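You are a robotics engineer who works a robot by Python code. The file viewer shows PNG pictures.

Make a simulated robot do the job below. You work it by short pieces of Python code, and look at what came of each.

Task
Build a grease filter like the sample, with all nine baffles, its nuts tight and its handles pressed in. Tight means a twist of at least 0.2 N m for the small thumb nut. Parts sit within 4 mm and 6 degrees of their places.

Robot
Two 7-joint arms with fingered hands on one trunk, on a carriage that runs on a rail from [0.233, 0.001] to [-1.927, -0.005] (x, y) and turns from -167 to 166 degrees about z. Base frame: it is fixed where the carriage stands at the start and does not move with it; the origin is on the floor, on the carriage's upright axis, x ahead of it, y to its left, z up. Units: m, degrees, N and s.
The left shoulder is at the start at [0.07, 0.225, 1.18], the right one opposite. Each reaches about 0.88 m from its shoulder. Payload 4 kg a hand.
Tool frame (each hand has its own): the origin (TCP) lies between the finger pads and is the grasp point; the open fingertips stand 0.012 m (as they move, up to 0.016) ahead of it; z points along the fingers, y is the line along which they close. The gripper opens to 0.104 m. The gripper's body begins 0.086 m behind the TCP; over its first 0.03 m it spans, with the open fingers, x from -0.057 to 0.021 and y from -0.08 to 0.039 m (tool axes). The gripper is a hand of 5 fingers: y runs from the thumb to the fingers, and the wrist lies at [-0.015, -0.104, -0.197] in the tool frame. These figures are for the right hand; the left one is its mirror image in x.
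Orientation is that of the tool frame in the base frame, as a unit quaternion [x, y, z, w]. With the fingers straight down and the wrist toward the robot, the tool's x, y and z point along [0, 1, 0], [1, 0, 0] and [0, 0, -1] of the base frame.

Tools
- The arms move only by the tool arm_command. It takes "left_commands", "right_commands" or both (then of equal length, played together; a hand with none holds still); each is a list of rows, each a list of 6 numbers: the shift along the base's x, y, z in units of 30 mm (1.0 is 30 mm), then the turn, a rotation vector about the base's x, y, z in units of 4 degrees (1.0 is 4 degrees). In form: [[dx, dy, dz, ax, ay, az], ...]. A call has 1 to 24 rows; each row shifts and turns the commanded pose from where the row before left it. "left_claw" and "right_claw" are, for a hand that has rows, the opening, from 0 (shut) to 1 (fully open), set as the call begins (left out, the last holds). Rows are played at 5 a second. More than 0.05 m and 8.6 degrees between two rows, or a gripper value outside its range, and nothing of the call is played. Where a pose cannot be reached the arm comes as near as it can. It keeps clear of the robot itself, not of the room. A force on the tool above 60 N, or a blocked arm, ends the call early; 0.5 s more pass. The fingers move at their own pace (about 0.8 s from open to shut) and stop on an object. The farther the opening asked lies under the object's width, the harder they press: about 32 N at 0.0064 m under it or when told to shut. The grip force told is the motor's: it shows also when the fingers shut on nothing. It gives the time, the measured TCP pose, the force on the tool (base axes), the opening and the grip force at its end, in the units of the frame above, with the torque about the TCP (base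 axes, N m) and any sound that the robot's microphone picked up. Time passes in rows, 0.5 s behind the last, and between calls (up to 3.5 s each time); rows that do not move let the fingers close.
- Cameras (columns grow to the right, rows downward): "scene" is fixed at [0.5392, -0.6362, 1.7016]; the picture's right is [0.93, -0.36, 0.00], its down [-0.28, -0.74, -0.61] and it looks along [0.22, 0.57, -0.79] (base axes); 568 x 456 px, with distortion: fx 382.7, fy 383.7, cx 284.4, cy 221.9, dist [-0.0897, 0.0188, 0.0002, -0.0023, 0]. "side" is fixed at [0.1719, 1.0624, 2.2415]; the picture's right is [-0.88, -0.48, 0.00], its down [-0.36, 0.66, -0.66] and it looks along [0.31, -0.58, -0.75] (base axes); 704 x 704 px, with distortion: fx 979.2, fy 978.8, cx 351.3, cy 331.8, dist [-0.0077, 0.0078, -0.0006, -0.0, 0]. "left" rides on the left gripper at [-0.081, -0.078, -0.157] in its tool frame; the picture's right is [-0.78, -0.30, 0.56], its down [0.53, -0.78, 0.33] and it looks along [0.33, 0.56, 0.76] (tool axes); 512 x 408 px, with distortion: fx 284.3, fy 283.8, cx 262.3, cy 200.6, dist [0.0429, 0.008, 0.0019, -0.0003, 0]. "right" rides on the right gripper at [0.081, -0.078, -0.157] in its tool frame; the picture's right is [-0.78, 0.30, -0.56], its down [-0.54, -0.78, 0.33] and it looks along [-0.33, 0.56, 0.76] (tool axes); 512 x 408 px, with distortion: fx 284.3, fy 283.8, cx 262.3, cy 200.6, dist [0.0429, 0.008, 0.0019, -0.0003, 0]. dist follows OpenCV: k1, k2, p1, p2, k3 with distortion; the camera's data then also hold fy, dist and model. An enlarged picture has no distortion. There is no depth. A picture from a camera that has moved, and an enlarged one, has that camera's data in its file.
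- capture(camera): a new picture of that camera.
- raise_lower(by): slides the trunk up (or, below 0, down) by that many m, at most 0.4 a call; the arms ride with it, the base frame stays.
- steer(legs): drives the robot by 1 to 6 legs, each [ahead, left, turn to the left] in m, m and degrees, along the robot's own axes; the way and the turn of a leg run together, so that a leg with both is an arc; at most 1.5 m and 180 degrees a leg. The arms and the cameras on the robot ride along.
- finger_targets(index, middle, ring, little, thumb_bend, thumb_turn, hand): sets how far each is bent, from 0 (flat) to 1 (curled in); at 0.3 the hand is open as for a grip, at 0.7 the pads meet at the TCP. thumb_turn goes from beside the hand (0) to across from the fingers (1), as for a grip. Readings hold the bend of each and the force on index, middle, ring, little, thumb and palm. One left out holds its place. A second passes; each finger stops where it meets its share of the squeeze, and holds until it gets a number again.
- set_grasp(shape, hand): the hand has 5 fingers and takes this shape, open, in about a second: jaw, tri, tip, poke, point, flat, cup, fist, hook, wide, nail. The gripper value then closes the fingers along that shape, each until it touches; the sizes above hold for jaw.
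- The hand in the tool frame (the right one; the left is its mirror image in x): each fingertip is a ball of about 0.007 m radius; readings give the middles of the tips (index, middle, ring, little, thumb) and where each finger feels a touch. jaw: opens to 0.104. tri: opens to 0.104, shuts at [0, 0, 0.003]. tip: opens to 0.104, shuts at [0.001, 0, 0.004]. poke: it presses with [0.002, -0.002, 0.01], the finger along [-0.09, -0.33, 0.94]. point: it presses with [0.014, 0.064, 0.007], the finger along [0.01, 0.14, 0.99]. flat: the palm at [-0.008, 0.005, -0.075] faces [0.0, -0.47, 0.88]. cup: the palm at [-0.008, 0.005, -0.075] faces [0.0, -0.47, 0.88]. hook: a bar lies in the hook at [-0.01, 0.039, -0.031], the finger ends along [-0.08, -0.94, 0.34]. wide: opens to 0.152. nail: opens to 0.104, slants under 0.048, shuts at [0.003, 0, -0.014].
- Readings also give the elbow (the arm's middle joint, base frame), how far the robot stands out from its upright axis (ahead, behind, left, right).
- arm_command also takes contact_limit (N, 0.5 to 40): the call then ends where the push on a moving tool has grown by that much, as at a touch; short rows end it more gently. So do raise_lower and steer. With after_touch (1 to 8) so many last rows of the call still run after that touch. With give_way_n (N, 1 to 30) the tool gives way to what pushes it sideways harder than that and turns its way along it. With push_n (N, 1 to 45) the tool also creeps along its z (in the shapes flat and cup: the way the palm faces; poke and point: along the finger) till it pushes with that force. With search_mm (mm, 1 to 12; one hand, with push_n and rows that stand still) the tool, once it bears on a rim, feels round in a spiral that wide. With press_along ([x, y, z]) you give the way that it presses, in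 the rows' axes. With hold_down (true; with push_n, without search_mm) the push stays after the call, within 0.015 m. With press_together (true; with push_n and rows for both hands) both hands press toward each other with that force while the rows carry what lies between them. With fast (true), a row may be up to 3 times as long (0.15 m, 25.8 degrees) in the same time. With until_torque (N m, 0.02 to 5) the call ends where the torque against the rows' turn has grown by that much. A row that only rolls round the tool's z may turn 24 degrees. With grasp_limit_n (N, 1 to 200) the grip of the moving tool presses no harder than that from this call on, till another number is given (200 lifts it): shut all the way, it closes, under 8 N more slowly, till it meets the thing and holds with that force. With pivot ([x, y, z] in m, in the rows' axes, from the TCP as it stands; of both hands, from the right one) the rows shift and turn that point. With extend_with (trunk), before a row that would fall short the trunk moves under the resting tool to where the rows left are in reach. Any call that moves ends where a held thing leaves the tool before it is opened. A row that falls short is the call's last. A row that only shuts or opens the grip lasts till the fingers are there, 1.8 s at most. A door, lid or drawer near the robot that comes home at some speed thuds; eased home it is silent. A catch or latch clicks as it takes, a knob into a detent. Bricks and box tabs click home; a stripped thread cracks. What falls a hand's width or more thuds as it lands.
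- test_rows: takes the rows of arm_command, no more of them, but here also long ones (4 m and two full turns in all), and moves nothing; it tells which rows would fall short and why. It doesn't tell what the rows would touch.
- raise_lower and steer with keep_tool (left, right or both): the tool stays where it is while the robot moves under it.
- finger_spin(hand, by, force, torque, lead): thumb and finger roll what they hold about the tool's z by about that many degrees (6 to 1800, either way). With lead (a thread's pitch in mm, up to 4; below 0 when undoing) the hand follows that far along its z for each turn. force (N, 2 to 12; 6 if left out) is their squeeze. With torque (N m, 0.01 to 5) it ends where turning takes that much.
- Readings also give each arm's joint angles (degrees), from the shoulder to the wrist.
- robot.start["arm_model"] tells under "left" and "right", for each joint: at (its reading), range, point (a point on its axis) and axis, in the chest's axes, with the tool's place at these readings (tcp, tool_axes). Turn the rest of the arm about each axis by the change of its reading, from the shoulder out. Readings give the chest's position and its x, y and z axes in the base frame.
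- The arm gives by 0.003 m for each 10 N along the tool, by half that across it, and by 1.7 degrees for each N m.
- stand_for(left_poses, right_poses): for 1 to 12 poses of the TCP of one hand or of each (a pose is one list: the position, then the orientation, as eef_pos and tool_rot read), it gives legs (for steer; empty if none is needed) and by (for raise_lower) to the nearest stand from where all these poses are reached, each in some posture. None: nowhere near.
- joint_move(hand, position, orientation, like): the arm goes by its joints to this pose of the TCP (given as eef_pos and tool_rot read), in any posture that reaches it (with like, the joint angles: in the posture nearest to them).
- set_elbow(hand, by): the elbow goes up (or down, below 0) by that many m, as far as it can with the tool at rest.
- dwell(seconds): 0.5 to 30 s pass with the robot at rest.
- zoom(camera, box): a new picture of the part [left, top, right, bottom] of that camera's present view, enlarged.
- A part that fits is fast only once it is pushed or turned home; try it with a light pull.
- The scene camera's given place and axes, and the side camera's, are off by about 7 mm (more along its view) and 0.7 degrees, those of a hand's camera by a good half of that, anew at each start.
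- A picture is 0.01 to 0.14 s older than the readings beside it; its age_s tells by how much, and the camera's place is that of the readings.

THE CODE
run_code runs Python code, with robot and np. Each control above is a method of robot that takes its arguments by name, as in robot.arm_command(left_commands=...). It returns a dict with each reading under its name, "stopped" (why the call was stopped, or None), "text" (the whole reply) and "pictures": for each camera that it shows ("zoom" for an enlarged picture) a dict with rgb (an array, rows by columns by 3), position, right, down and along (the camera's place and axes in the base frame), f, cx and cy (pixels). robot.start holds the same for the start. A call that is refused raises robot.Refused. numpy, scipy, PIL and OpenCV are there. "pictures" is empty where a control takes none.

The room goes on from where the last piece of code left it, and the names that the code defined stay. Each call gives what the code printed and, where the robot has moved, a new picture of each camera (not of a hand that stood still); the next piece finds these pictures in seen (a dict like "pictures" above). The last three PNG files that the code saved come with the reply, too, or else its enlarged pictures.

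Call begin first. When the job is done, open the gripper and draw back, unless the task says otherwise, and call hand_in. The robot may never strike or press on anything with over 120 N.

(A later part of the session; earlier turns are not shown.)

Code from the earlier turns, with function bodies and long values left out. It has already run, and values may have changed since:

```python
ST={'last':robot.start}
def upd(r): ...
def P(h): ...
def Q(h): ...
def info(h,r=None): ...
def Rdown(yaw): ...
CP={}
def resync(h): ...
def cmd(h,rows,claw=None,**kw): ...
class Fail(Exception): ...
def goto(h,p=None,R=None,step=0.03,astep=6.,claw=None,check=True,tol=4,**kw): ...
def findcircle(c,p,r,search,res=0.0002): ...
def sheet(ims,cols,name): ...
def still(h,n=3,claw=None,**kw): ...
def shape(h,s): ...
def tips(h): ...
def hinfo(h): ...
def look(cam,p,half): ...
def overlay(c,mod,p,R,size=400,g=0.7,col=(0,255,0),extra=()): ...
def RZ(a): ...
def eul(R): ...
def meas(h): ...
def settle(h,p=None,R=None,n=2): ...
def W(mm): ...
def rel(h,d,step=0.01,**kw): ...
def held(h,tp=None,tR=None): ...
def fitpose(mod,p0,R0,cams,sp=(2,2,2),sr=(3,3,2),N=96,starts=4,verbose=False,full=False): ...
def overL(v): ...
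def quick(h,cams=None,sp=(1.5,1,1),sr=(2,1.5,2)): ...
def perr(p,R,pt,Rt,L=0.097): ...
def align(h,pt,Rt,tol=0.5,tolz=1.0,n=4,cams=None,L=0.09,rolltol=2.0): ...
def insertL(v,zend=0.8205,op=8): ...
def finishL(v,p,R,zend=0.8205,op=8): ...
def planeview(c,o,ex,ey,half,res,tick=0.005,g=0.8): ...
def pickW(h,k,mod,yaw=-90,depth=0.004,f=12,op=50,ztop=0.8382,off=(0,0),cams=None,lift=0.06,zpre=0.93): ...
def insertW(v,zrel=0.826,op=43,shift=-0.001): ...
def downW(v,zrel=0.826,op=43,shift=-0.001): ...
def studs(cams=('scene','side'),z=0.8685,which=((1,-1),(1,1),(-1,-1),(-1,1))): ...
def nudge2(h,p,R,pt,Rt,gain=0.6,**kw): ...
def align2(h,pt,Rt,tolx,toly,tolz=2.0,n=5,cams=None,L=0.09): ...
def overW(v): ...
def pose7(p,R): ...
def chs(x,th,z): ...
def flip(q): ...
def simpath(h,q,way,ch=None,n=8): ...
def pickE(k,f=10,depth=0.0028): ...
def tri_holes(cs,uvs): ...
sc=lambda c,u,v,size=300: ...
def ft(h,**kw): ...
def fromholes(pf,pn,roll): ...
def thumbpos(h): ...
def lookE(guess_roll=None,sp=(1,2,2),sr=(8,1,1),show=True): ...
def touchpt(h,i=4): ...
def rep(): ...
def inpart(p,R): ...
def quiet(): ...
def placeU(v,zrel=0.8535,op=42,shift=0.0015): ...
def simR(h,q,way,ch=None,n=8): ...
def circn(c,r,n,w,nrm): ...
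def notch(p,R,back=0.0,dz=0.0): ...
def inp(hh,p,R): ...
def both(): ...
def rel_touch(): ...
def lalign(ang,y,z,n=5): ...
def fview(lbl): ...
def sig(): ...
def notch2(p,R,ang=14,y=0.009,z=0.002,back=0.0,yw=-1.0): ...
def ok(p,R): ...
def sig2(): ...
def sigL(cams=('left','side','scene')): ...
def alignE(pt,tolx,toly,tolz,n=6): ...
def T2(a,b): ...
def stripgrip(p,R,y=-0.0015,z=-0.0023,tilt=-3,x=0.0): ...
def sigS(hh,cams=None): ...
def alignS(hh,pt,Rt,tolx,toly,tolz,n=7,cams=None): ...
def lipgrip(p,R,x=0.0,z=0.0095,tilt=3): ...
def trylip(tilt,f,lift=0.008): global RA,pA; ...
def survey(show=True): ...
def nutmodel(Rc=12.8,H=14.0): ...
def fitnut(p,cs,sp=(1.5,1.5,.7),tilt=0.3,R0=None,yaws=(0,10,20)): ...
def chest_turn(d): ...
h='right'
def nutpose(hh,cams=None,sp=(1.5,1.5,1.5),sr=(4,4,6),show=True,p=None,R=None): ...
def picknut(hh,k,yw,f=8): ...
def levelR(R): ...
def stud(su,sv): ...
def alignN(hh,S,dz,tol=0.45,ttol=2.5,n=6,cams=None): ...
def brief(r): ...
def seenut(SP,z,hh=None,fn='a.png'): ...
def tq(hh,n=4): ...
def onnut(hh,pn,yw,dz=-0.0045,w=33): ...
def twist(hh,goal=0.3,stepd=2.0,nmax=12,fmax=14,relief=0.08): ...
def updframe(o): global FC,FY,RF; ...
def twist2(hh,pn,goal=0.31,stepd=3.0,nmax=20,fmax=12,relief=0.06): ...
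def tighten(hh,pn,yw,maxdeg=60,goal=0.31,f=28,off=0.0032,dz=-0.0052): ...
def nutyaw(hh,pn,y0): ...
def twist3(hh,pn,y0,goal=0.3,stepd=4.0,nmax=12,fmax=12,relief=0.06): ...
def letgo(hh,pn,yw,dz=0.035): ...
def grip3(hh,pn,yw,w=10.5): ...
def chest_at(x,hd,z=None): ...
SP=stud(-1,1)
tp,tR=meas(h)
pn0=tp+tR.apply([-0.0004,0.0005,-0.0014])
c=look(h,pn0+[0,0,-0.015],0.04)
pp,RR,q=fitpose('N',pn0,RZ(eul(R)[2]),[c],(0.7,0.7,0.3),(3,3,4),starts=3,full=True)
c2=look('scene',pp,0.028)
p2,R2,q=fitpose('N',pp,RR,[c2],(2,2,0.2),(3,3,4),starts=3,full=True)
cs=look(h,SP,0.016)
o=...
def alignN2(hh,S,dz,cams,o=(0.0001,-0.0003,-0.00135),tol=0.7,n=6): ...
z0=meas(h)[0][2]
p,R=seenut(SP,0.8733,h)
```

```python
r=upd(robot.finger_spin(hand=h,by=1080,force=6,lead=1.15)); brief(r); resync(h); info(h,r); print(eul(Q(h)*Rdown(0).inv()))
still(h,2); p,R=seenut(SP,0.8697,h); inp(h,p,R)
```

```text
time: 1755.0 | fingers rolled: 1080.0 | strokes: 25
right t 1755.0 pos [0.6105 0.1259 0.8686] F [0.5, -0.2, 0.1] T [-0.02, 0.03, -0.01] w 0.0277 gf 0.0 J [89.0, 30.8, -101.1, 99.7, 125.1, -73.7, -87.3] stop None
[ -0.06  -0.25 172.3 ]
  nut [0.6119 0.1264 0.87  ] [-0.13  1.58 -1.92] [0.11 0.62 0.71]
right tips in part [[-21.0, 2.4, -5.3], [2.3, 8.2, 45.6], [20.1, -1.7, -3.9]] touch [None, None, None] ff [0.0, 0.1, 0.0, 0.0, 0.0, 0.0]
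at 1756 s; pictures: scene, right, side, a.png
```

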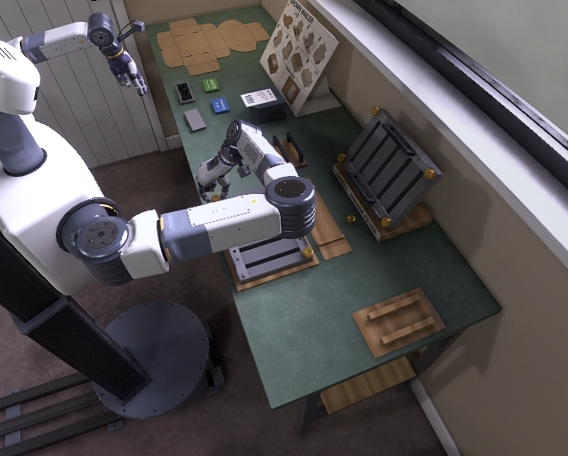

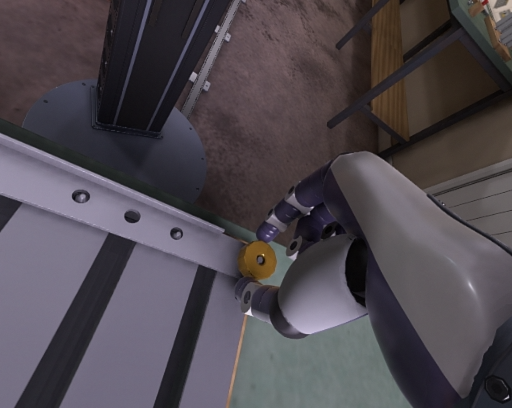

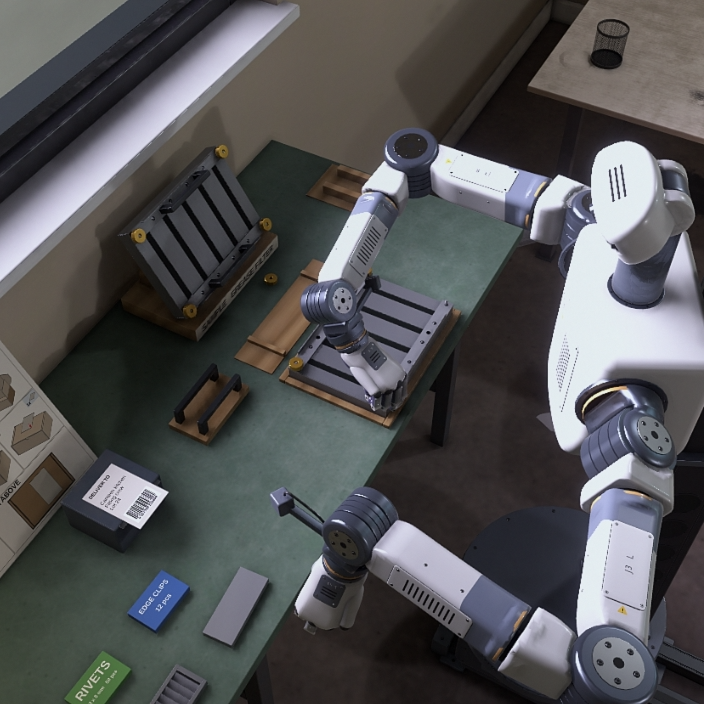

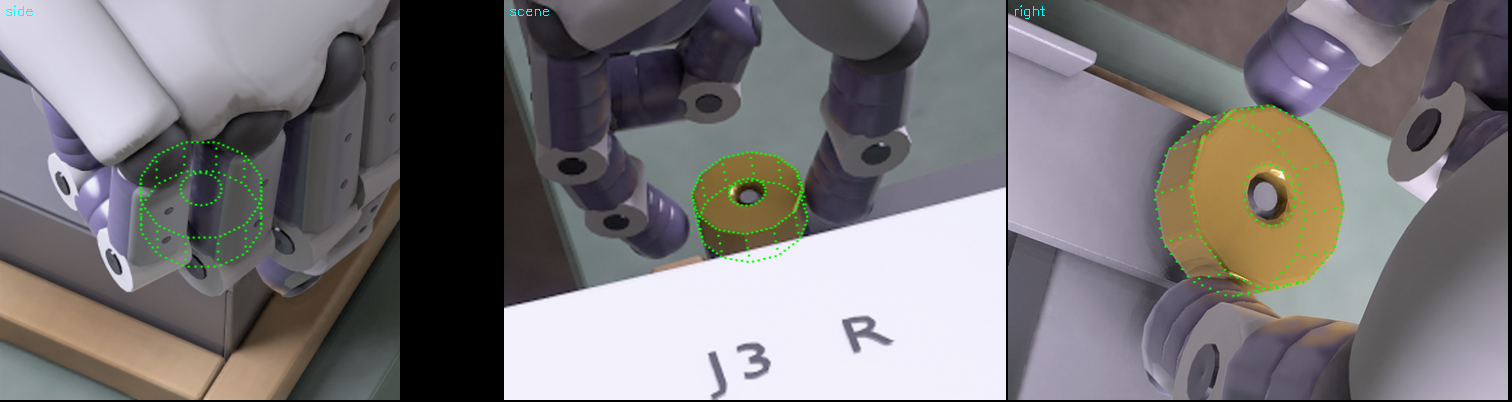

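```python
def spinout(hh,pn,n=6,by=80,f=11):
    y00=eul(Q(hh)*Rdown(0).inv())[2]
    for i in range(n):
        r=upd(robot.finger_spin(hand=hh,by=by,force=f,lead=0.6)); brief(r); resync(hh); still(hh,1)
        y=eul(Q(hh)*Rdown(0).inv())[2]; print('   wrist',y,'pos',((P(hh)-pn)*1000).round(1))
        if r['stopped'] or abs((y-y00+180)%360-180)>4 or r['strokes']>=5: break
pn=np.array([SP[0],SP[1],0.8693]); spinout(h,pn)
p,R=seenut(SP,0.8694,h); hinfo(h)
```

```text
time: 1764.6 | fingers rolled: 84.0 | strokes: 3
   wrist 172.3 pos [-1.4 -0.7 -1.1]
time: 1776.3 | fingers rolled: 81.0 | strokes: 4
   wrist 172.3 pos [-1.4 -0.7 -1.1]
time: 1787.5 | fingers rolled: 80.0 | strokes: 4
   wrist 172.3 pos [-1.9  0.  -1.1]
time: 1795.1 | fingers rolled: 55.0 | strokes: 2 | stopped: it turns too hard, or the strokes slip, at about 0.19 N m
   wrist 172.3 pos [-1.9  0.  -1.1]
  nut [0.6116 0.1272 0.8686] [-1.03 -0.51 16.04] [0.14 0.6  0.31]
tip w 0.0301 gf 0.1 bend [0.59, 0.93, 0.95, 0.96, 0.59, 1.0] ff [0.0, 0.1, 0.0, 0.0, 0.0, 0.0] tips [[-0.4, 20.8, 3.9], [-8.6, -3.0, -48.4], [-25.1, -7.6, -56.2], [-36.1, -7.5, -61.4], [-0.5, -22.6, 2.7]]
at 1796 s; pictures: scene, right, side, a.png
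```

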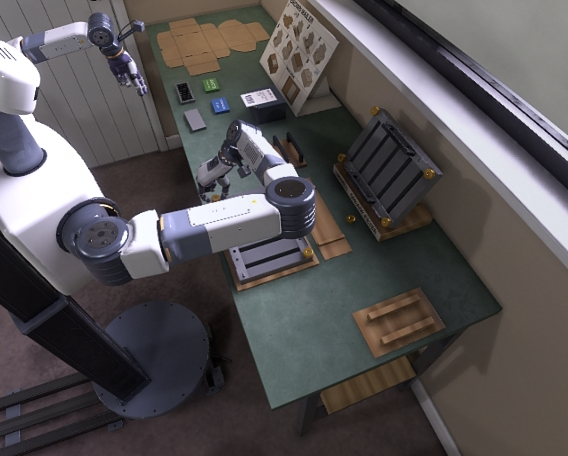

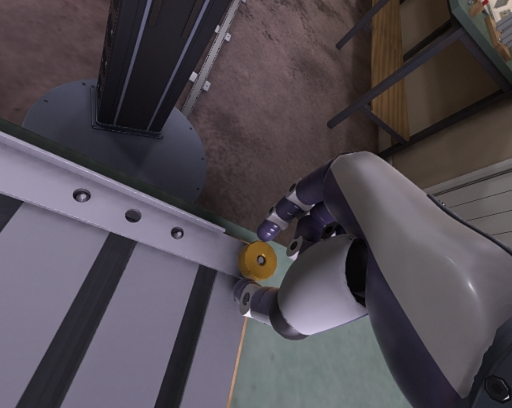

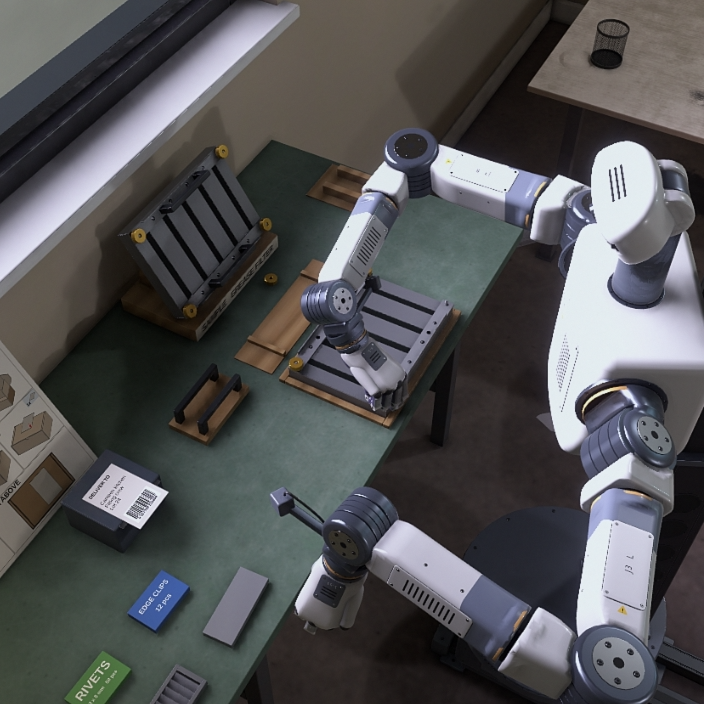

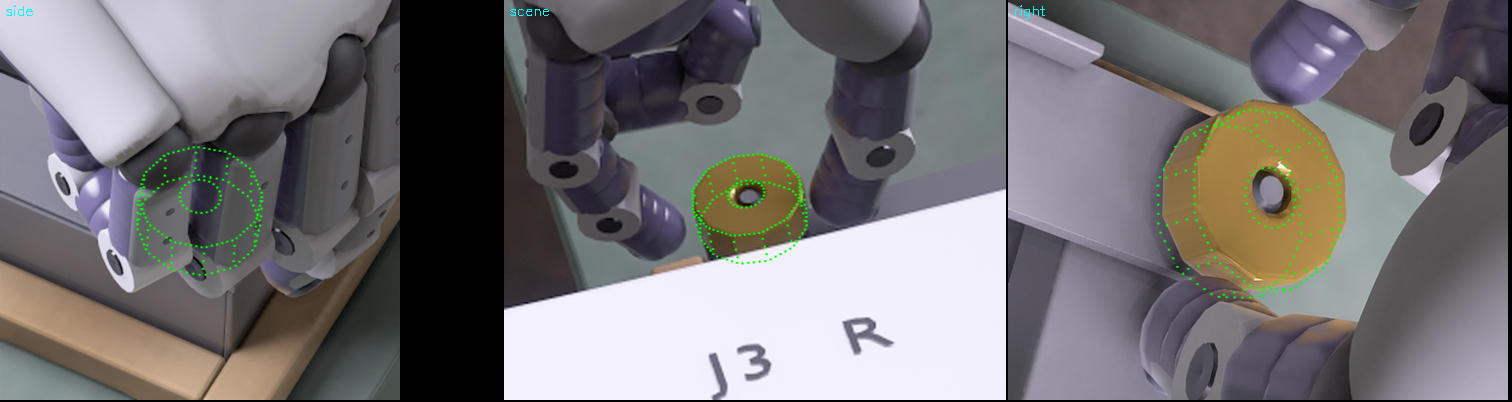

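```python
letgo(h,pn,190,0.025); shape(h,'tri'); still(h,4,W(34)); resync(h); settle(h,n=1)
def handnut(hh,pn):
    c=look(hh,pn+[0,0,-0.003],0.028)
    res=[fitpose('N',pn,RZ(a),[c],(1.5,1.5,0.15),(0.3,0.3,5),starts=2,full=True) for a in (0,10,20)]
    p,R,q=max(res,key=lambda a:a[2].sum()); print('  handnut',((p-pn)*1000).round(1),eul(R),q.round(2)); return p,R,c
p,R,c=handnut(h,pn); sheet([overlay(c,'N',p,R,400)],1,'b.png')
y=170+(eul(R)[2]-170)%30; print(y)
pn2=np.array([*(pn[:2]+0.7*(p-pn)[:2]),0.8692])
grip3(h,pn2,y); o=twist3(h,pn2,y-360 if y>180 else y,0.285,4.0,10)
```

```text
handnut [-0.2 -0.   0.2] [-0.09 -0.27 14.9 ] [0.61]
194.9
right tips in part [[25.7, 8.3, -4.9], [25.3, -9.9, -3.7], [-23.5, -0.9, -3.8]] touch [None, None, None] ff [0.0, 0.1, 0.1, 0.0, 0.0, 0.0]
grip (array([-0.005, -0.02 ,  0.11 ]), array([ 2.6, -1. ,  0.9])) 23.9
right tips in part [[13.9, 8.2, -5.3], [14.1, -9.4, -4.0], [-16.5, -0.4, -4.6]] touch [[11.0, 5.4, -5.5], [10.4, -7.1, -5.4], [-13.5, -0.7, -4.3]] ff [13.8, 11.7, 0.0, 0.0, 23.0, 0.1]
0 hand -169 nut -169.2 (0.5) Tn 0.130 F [1.4 0.1 0.2] x [ 8.8 -7.9 -0.6] y [ 15.   14.2 -17.9] ff 12.9 10.8 22.1 []
1 hand -173 nut -167.5 (0.5) Tn 0.080 F [0.6 4.8 0.1] x [ 9.4 -9.   0.9] y [ 15.7  11.8 -17.5] ff 12.1 10.4 21.5 []
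2 hand -177 nut -169.6 (0.5) Tn 0.087 F [ 1.4  4.8 -0.7] x [ 8.7 -8.6 -0.6] y [ 15.9  11.9 -16.1] ff 14.7 10.0 23.6 []
3 hand 179 nut -169.1 (0.5) Tn 0.186 F [1.8 3.8 0.4] x [  7.  -10.2  -1.5] y [ 16.2  11.8 -15.5] ff 17.3 8.4 25.8 []
4 hand 175 nut -167.9 (0.6) Tn 0.146 F [1.8 4.8 1.2] x [ 8.6 -8.3 -1.1] y [ 15.3  11.9 -16.9] ff 14.7 6.1 22.2 []
5 hand 172 nut -170.8 (0.6) Tn 0.231 F [2.4 4.  0.6] x [ 8.2 -8.3 -0.7] y [ 17.3  11.9 -15.8] ff 16.2 7.0 22.9 []
6 hand 167 nut -175.2 (0.6) Tn 0.234 F [2.7 4.2 0.6] x [ 7.7 -8.3 -1.2] y [ 17.2  11.9 -17.1] ff 15.5 6.7 21.3 []
7 hand 163 nut -176.2 (0.6) Tn 0.144 F [3.8 9.1 0. ] x [ 5.7 -9.3  0.5] y [ 17.4  10.3 -15.3] ff 13.8 3.4 22.2 []
8 hand 159 nut -176.0 (0.6) Tn 0.102 F [4.4 9.  0.4] x [ 6.9 -8.6  0.1] y [ 18.2   9.6 -15.8] ff 14.7 4.7 20.0 []
9 hand 155 nut -176.4 (0.6) Tn 0.090 F [4.8 7.7 0.3] x [ 6.9 -8.4 -1.1] y [ 17.5  10.2 -13.6] ff 13.5 4.3 19.0 []
at 1834 s; pictures: scene, right, side, b.png
```

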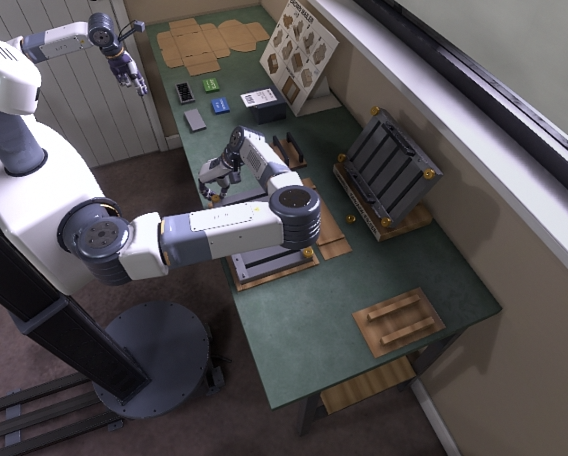

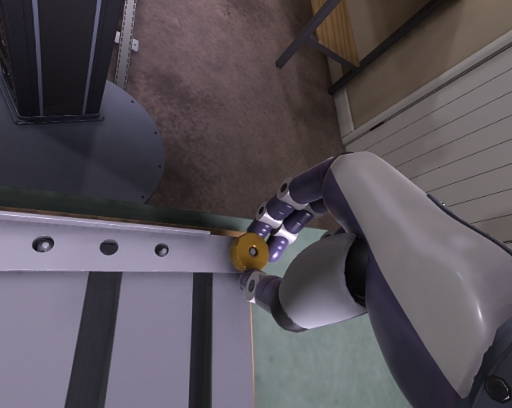

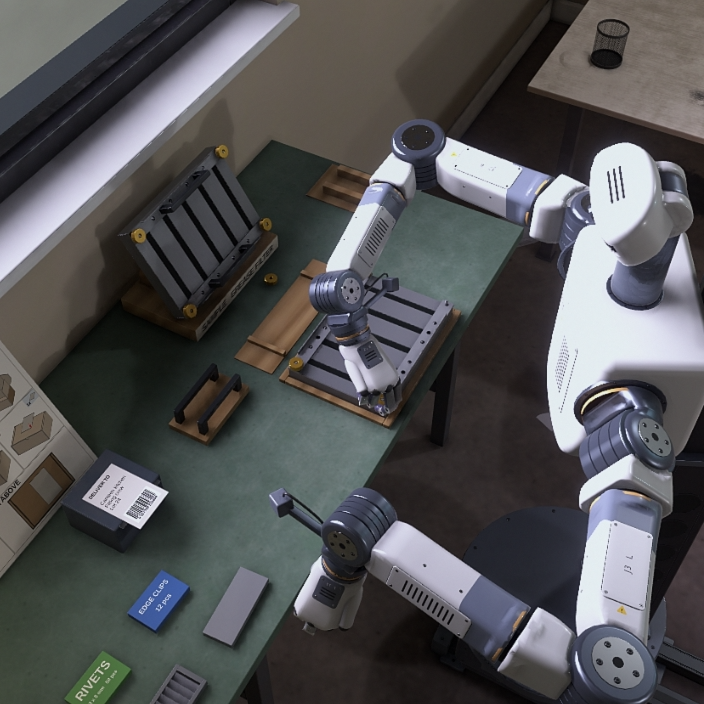

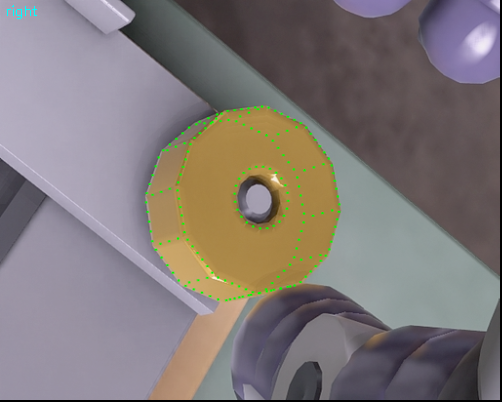

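```python
letgo(h,pn,184,0.022); p,R,c=handnut(h,pn); y=170+(eul(R)[2]-170)%30; print(y)
pn2=np.array([*(pn[:2]+0.7*(p-pn)[:2]),0.8692])
def nutintool(hh,pn,y0):
    c=look(hh,pn+[0,0,-0.003],0.028)
    res=[fitpose('N',pn,RZ(y0+a),[c],(1.5,1.5,0.2),(0.4,0.4,5),starts=1,full=True) for a in (0,-10,10)]
    p,R,q=max(res,key=lambda a:a[2].sum()); tp,tR=meas(hh); return tR.inv().apply(p-tp)*1000,eul(R)[2],q[0]
def quicktwist(hh,pn,deg,n,goal=0.33):
    rows=[]; rr=CP[hh][0]-pn; rr[2]=0
    for i in range(n):
        r2=RZ(-deg/n).apply(rr); d=(r2-rr)/0.03; rr=r2; rows.append([d[0],d[1],0,0,0,-deg/n/4])
    r=cmd(hh,rows,until_torque=goal); T0=r[hh+'_wrist_torque']; st=r['stopped']
    T,F=tq(hh,2); tp_=tips(hh)*1000; ff=ST['last'][hh+'_finger forces']
    print('stop',st,'Tend',T0[2],'T',T[2],'Tn %.3f'%(T[2]+np.cross(P(hh)-pn,F)[2]),'F',F,'x',tp_[[0,1,4],0].round(1),'y',tp_[[0,1,4],1].round(1),'ff',ff[0],ff[1],ff[4],'hand %.0f'%eul(Q(hh)*Rdown(0).inv())[2])
    if np.linalg.norm(F)>12 or tp_[0,1]-tp_[4,1]<24: still(hh,4,W(36)); resync(hh); print('ABORT, opened'); return None
    return T[2]
grip3(h,pn2,y,w=10); print(nutintool(h,pn2,y))
T=quicktwist(h,pn2,24,4)
if T is not None: print(nutintool(h,pn2,y-12))
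```

```text
handnut [ 0.2 -0.3  0. ] [-0.03 -0.21  4.22] [0.59]
184.22
right tips in part [[24.5, 7.8, -6.2], [23.4, -9.7, -5.8], [-25.8, -0.2, -5.5]] touch [None, None, None] ff [0.1, 0.0, 0.0, 0.0, 0.0, 0.1]
grip (array([-0.03,  0.03,  0.04]), array([-0.2,  1. ,  1.2])) 15.0
right tips in part [[14.3, 10.4, -6.3], [14.2, -9.0, -5.5], [-17.4, -1.4, -5.2]] touch [[10.3, 6.9, -7.1], [9.1, -7.4, -5.5], [-11.8, -1.1, -4.6]] ff [14.0, 14.3, 0.0, 0.0, 20.3, 0.0]
(array([ 0.3463, -0.0199, -1.7375]), np.float64(-175.62), np.float64(0.5732659389416268))
stop None Tend 0.13 T 0.035 Tn 0.035 F [-0.6  0.9  0.6] x [10.2 -9.4  2.8] y [ 12.9  14.4 -16.8] ff 11.5 12.8 20.1 hand 160
(array([-0.0464, -0.1394, -1.6172]), np.float64(-176.36), np.float64(0.5925521809047913))
at 1856 s; pictures: scene, right, side, 6431_zoom.png, 6462_zoom.png, 6468_zoom.png
```

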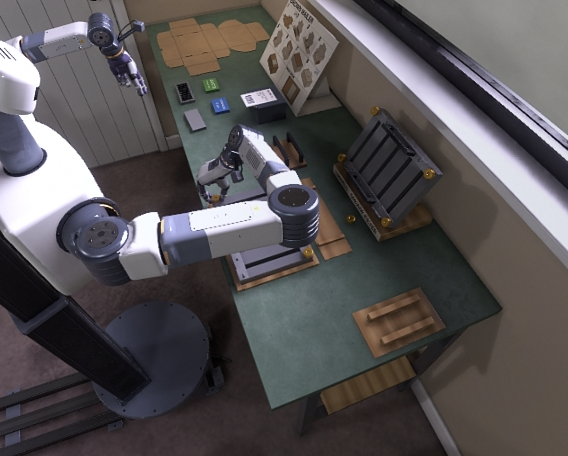

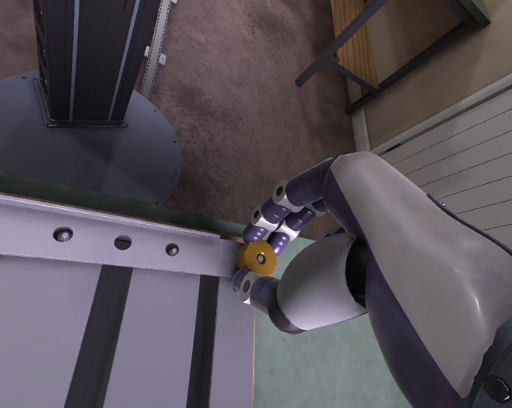

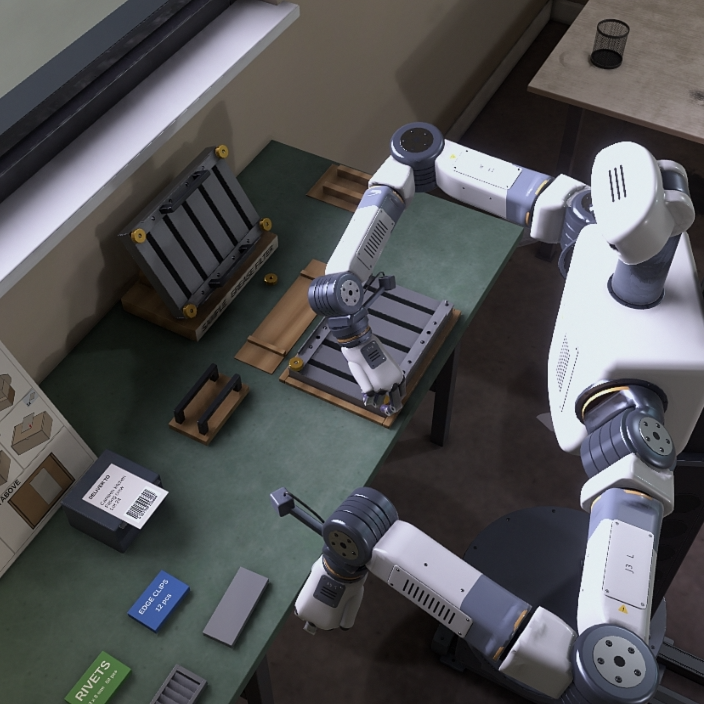

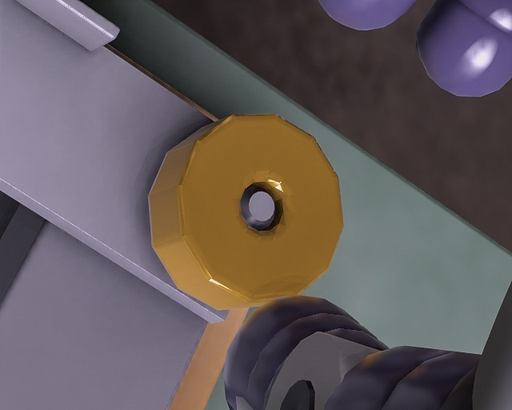

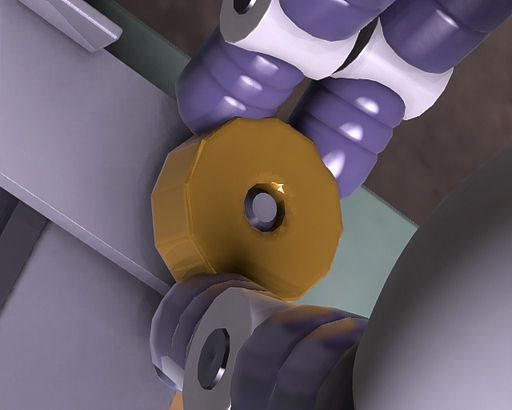

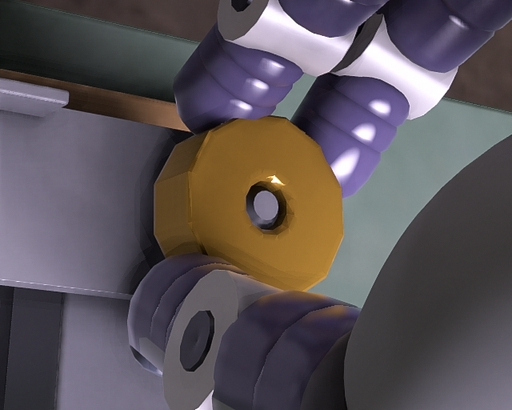

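```python
def twist4(hh,pn,y0,goal=0.28,stepd=3.0,nmax=12,fmax=12,xo=0.8,gain=0.4,ymin=None):
    out=[]; sg=1 if hh=='right' else -1; o,y0,q=nutintool(hh,pn,y0)
    for i in range(nmax):
        rr=CP[hh][0]-pn; rr[2]=0; corr=np.clip(gain*(o[0]-xo),-0.5,0.5)
        d=(RZ(-stepd).apply(rr)-rr)/0.03+CP[hh][1].apply([corr,0,0])/30
        r=cmd(hh,[[d[0],d[1],0,0,0,-stepd/4]])
        T,F=tq(hh,2); tp_=tips(hh)*1000; ff=ST['last'][hh+'_finger forces']
        Tn=T[2]+np.cross(P(hh)-pn,F)[2]; out.append(Tn)
        if np.linalg.norm(F)>fmax or tp_[0,1]-tp_[4,1]<24 or sg*tp_[4,0]>5.5: still(hh,4,W(36)); resync(hh); print('ABORT, opened',F,tp_[[0,1,4]]); return None
        o,y0,q=nutintool(hh,pn,y0); hy=eul(Q(hh)*Rdown(0).inv())[2]
        print(i,'hand %.0f nut %.1f (%.1f) Tn %.3f'%(hy,y0%30,q,Tn),'o',o[:2].round(1),'F',F,'x',tp_[[0,1,4],0].round(1),'y',tp_[[0,1,4],1].round(1),'ff',ff[0],ff[1],ff[4])
        if len(out)>1 and min(out[-2:])>=goal: break
    quiet(); return out
o=twist4(h,pn2,-176,0.28,2.5,6)
```

```text
0 hand 158 nut 4.9 (0.6) Tn 0.001 o [-1.  -0.3] F [-0.2 -1.6 -0.7] x [ 8.8 -9.4  1. ] y [ 13.   14.4 -18.3] ff 10.2 10.7 17.7
1 hand 155 nut 3.9 (0.6) Tn -0.008 o [-0.4 -0.5] F [-2.2 -3.4 -0. ] x [ 9.  -8.4  0.4] y [ 12.7  14.2 -18.6] ff 12.0 13.1 19.0
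2 hand 153 nut 5.2 (0.6) Tn 0.049 o [-0.8 -0.5] F [-0.7 -4.   0.3] x [ 9.  -8.3  0.4] y [ 12.7  15.2 -18.6] ff 11.4 12.5 19.1
3 hand 151 nut 4.3 (0.6) Tn 0.115 o [-0.7 -0.5] F [-1.4 -5.5  0.4] x [ 9.  -8.3 -0.8] y [ 12.7  15.2 -18.4] ff 12.2 11.9 19.0
4 hand 148 nut 3.7 (0.7) Tn 0.172 o [-0.7 -0.1] F [-2.2 -5.8  1. ] x [10.2 -8.3 -1.2] y [ 13.2  15.2 -17.7] ff 13.6 11.8 20.3
5 hand 146 nut 3.4 (0.7) Tn 0.231 o [-0.6  0.2] F [-3.2 -6.4  0.4] x [10.2 -9.  -1.4] y [ 13.2  15.6 -16.5] ff 14.2 9.6 19.7
at 1865 s; pictures: scene, right, side, a.png
```

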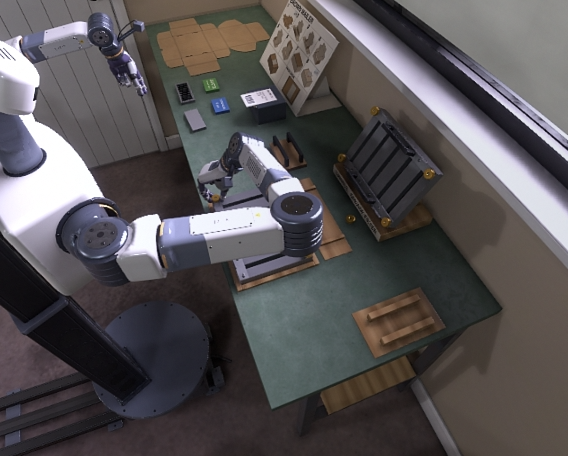

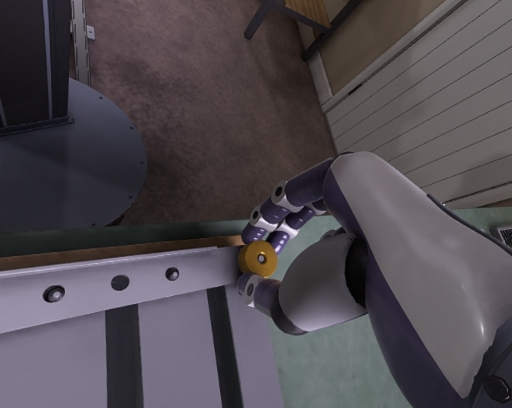

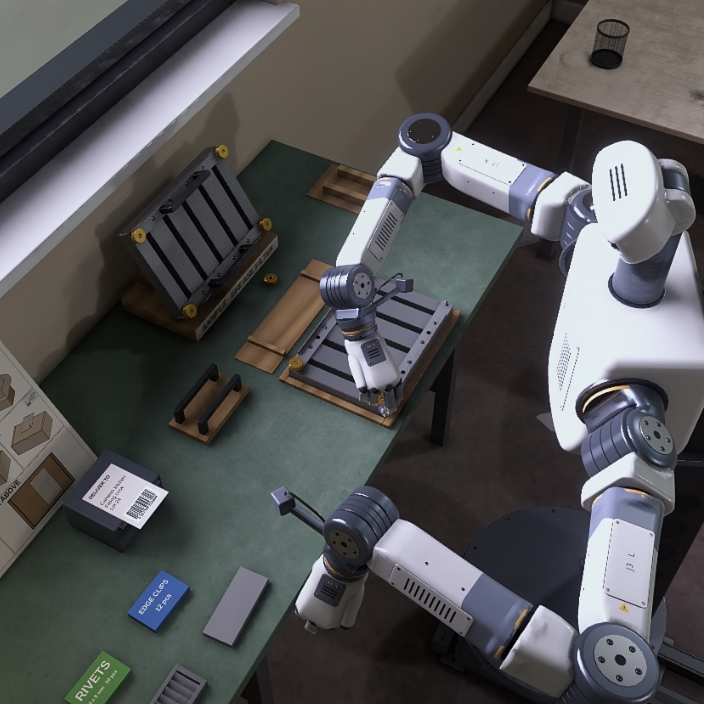

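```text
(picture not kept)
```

```python
d=CP[h][1].apply([0.5,0,0])/30
cmd(h,[[d[0],d[1],0,0,0,0],[0]*6],W(6.8)); print(tq(h,2)); hinfo(h)
o=twist4(h,pn2,-176,0.275,2.5,6,gain=0.0)
```

```text
(array([ 0.  ,  0.05, -0.07]), array([ 5.2, -0.2,  0.7]))
tri w 0.012 gf 24.1 bend [0.62, 0.7, 1.0, 1.0, 0.63, 1.0] ff [21.3, 25.3, 0.0, 0.0, 21.7, 0.0] tips [[12.6, 16.2, 4.9], [-11.4, 9.0, 2.0], [-25.4, -4.7, -65.7], [-36.5, -5.0, -71.2], [0.3, -14.8, 1.8]]
0 hand 143 nut 23.0 (0.6) Tn -0.115 o [4.4 1.4] F [ 4.3  1.8 -0. ] x [ 13.3 -10.1   0.3] y [ 14.9   8.9 -14.8] ff 19.1 22.7 22.1
1 hand 140 nut 23.3 (0.7) Tn -0.164 o [6.9 0.9] F [4.6 4.  1.2] x [  8.2 -10.3   1.1] y [ 16.9   8.4 -14.5] ff 20.2 9.6 27.3
2 hand 138 nut 13.7 (0.6) Tn -0.051 o [ 4.5 -0.2] F [3.3 6.6 0. ] x [13.5 -8.8 -4.4] y [ 13.3  10.1 -14. ] ff 18.5 3.9 24.0
ABORT, opened [9.6 9.4 0.5] [[  9.6  17.2   5.2]
 [ -9.    0.3  -2. ]
 [  0.8 -12.9   2.2]]
at 1878 s; pictures: scene, right, side, 6521_zoom.png, 6527_zoom.png, 6533_zoom.png
```

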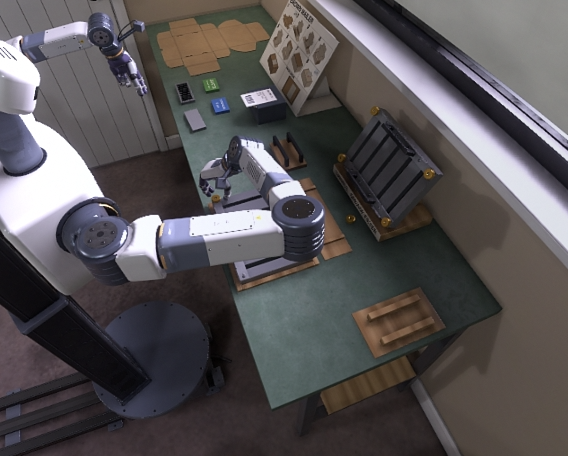

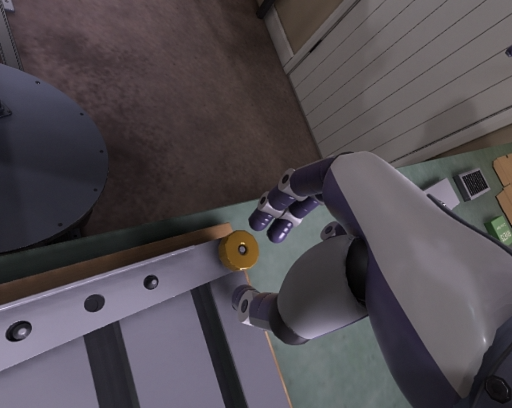

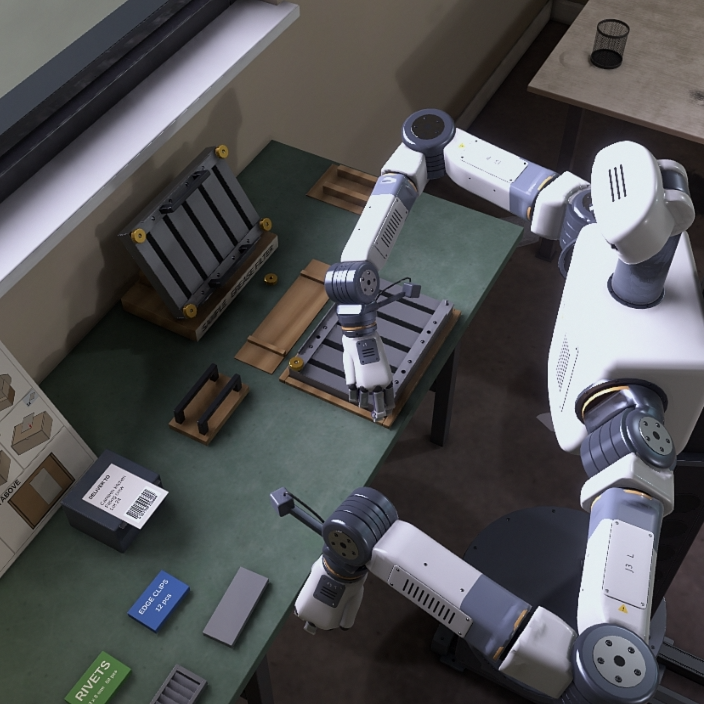

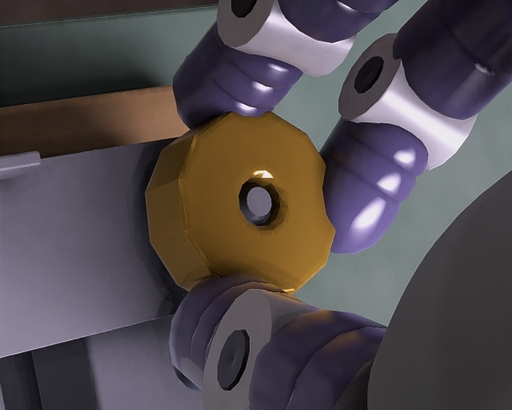

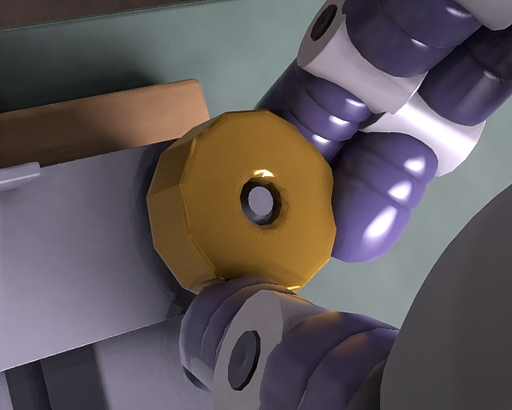

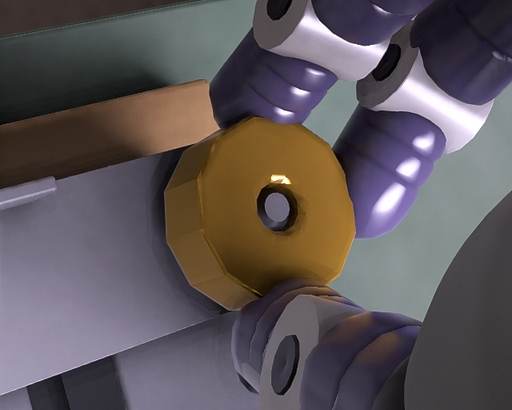

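```python
letgo(h,pn,190,0.03); o=studs(); p,R,c=handnut(h,pn)
sheet([overlay(look(k,pn,0.05),'N',p,R,450) for k in ('side','scene',h)],3,'a.png')
```

```text
goto off by [-9.5 -9.1 -0.4] [-1.01  0.33  0.36]
  goto off by [-10.1  -9.3  -0.8] [-0.6  -0.54  0.55]
(1, -1)  sc(-0.1,-1.3|1.3) si(-0.2,-1.0|1.4)
(1, 1)  si(-0.1,-1.2|1.5)
(-1, -1)  sc(0.1,-1.3|0.6) si(-0.1,-0.9|0.8)
(-1, 1)  si(0.1,-1.1|0.6)
  handnut [ 0.2 -0.3  0.1] [-0.17 -0.11 15.11] [0.6]
at 1884 s; pictures: scene, right, side, a.png
```

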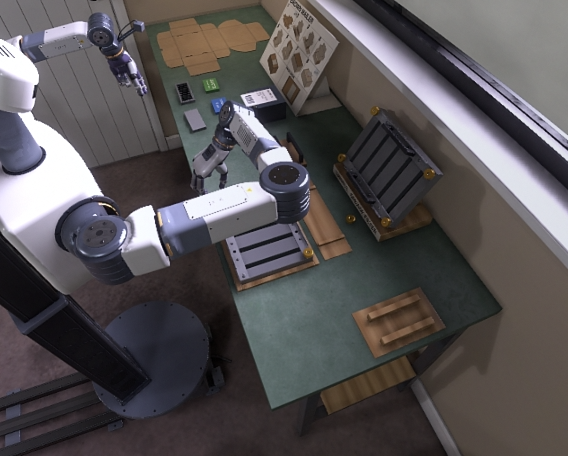

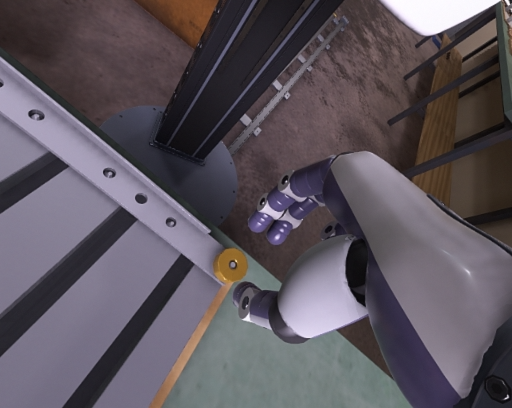

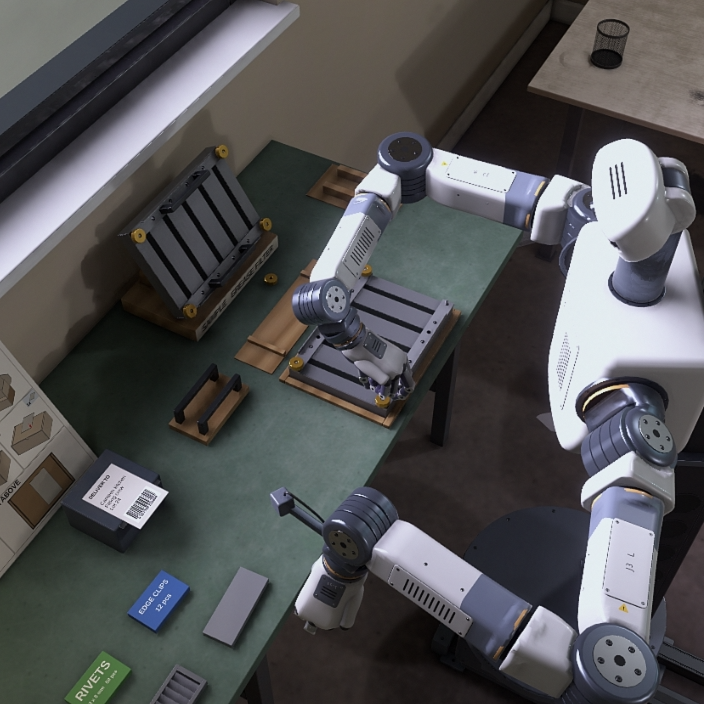

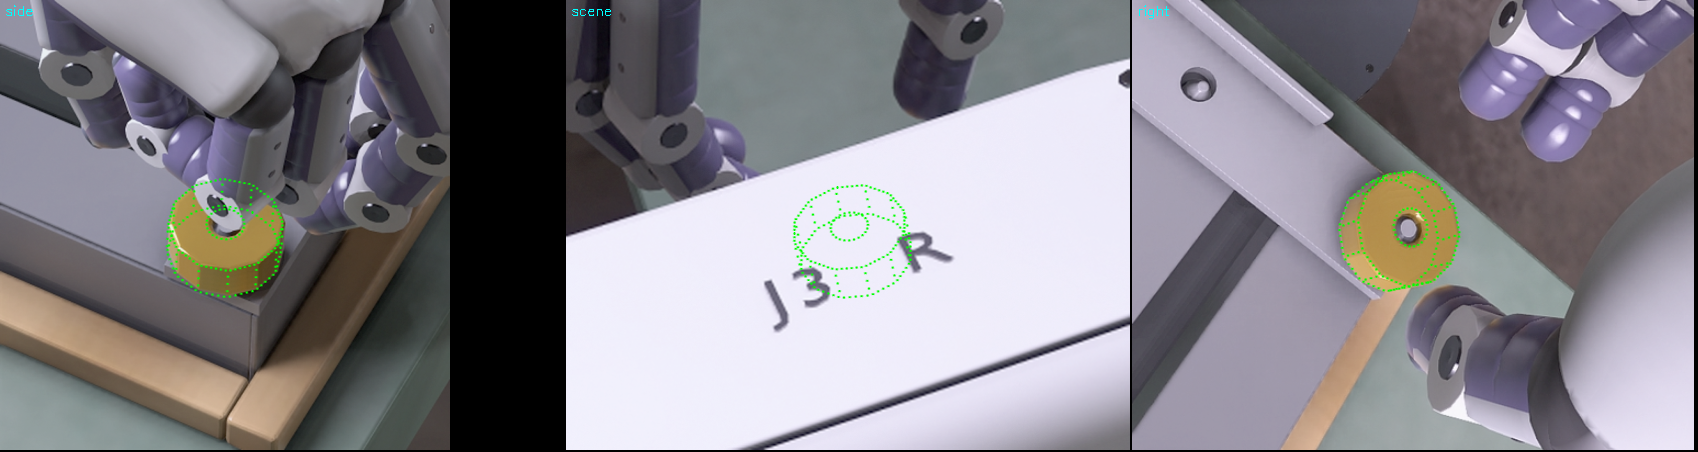

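```python
y=170+(eul(R)[2]-170)%30; pn2=np.array([*(pn[:2]+0.7*(p-pn)[:2]),0.8692]); resync(h)
grip3(h,pn2,y,w=10.5); o=twist4(h,pn2,y,0.26,2.5,14,gain=0.2,xo=0.3)
```

```text
right tips in part [[23.1, 10.4, -6.9], [22.9, -6.4, -6.0], [-25.6, 1.1, -5.7]] touch [None, None, None] ff [0.0, 0.1, 0.0, 0.0, 0.0, 0.0]
grip (array([-0.005, -0.03 ,  0.075]), array([ 1.8, -1.2,  1. ])) 24.3
right tips in part [[13.0, 9.0, -6.5], [14.0, -9.3, -6.9], [-16.8, -1.2, -5.1]] touch [[11.0, 6.4, -6.6], [9.5, -7.1, -7.9], [-13.6, 0.6, -5.4]] ff [13.6, 11.2, 0.0, 0.0, 22.6, 0.0]
0 hand -167 nut 13.8 (0.6) Tn 0.165 o [-0.3  1.1] F [ 2.4 -3.2  1. ] x [  8.4 -11.2  -1.5] y [ 14.2  15.5 -15.7] ff 13.7 11.1 23.0
1 hand -170 nut 13.0 (0.6) Tn 0.196 o [-0.7  0.9] F [ 1.4 -3.4  1.1] x [  8.  -11.2  -2.5] y [ 15.2  15.5 -15.7] ff 13.8 11.2 23.4
2 hand -172 nut 10.8 (0.6) Tn 0.207 o [-0.2  0.7] F [ 1.6 -3.   0. ] x [ 8.  -9.8 -2. ] y [ 15.2  15.5 -16.5] ff 13.8 10.5 23.3
3 hand -175 nut 13.0 (0.6) Tn 0.075 o [3.3 0.7] F [1.3 4.  0.6] x [ 8.4 -9.4  0. ] y [ 17.4  13.1 -16.3] ff 12.8 11.0 21.2
4 hand -177 nut 13.4 (0.6) Tn 0.032 o [2.6 0.9] F [ 1.5  5.8 -0.4] x [ 7.8 -9.4 -1.3] y [ 16.2  13.1 -16.2] ff 12.0 10.7 21.0
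5 hand -180 nut 13.8 (0.6) Tn 0.048 o [2.1 1. ] F [ 1.8  5.5 -0.3] x [ 7.8 -9.4 -2.6] y [ 16.2  13.1 -16.7] ff 12.6 10.5 20.8
6 hand 178 nut 15.3 (0.6) Tn 0.064 o [2.2 0.6] F [2.1 6.3 0.2] x [ 8.8 -9.4 -2.2] y [ 15.6  13.1 -15.7] ff 13.0 9.3 22.4
7 hand 176 nut 12.8 (0.7) Tn 0.165 o [1.7 0.8] F [ 1.   6.4 -0. ] x [ 7.2 -8.6 -3.6] y [ 15.8  13.7 -16.2] ff 16.4 10.1 24.8
8 hand 173 nut 7.8 (0.6) Tn 0.225 o [2.4 1. ] F [0.6 7.4 0.1] x [ 7.2 -8.6 -1.4] y [ 15.8  12.8 -16.2] ff 17.5 11.2 24.6
9 hand 171 nut 9.1 (0.6) Tn 0.212 o [2.6 0.6] F [ 2.4  8.4 -0.6] x [ 7.2 -8.3 -1.4] y [ 15.8  12.1 -16.2] ff 17.0 11.2 25.5
10 hand 168 nut 5.7 (0.6) Tn 0.246 o [2.3 1. ] F [ 1.4  8.  -0.7] x [ 7.2 -7.9 -1.4] y [ 15.8  14.2 -16.2] ff 17.4 11.4 25.2
11 hand 166 nut 3.2 (0.7) Tn 0.217 o [2.  0.8] F [ 4.7  9.2 -0.4] x [ 7.2 -7.9 -1.6] y [ 15.8  14.2 -17.4] ff 16.1 12.4 25.8
ABORT, opened [-11.7  -2.4   1.6] [[ 8.  12.5  3.9]
 [-9.4 10.7  3. ]
 [ 9.5  3.1 -1. ]]
at 1915 s; pictures: scene, right, side, 6655_zoom.png, 6661_zoom.png, 6667_zoom.png
```

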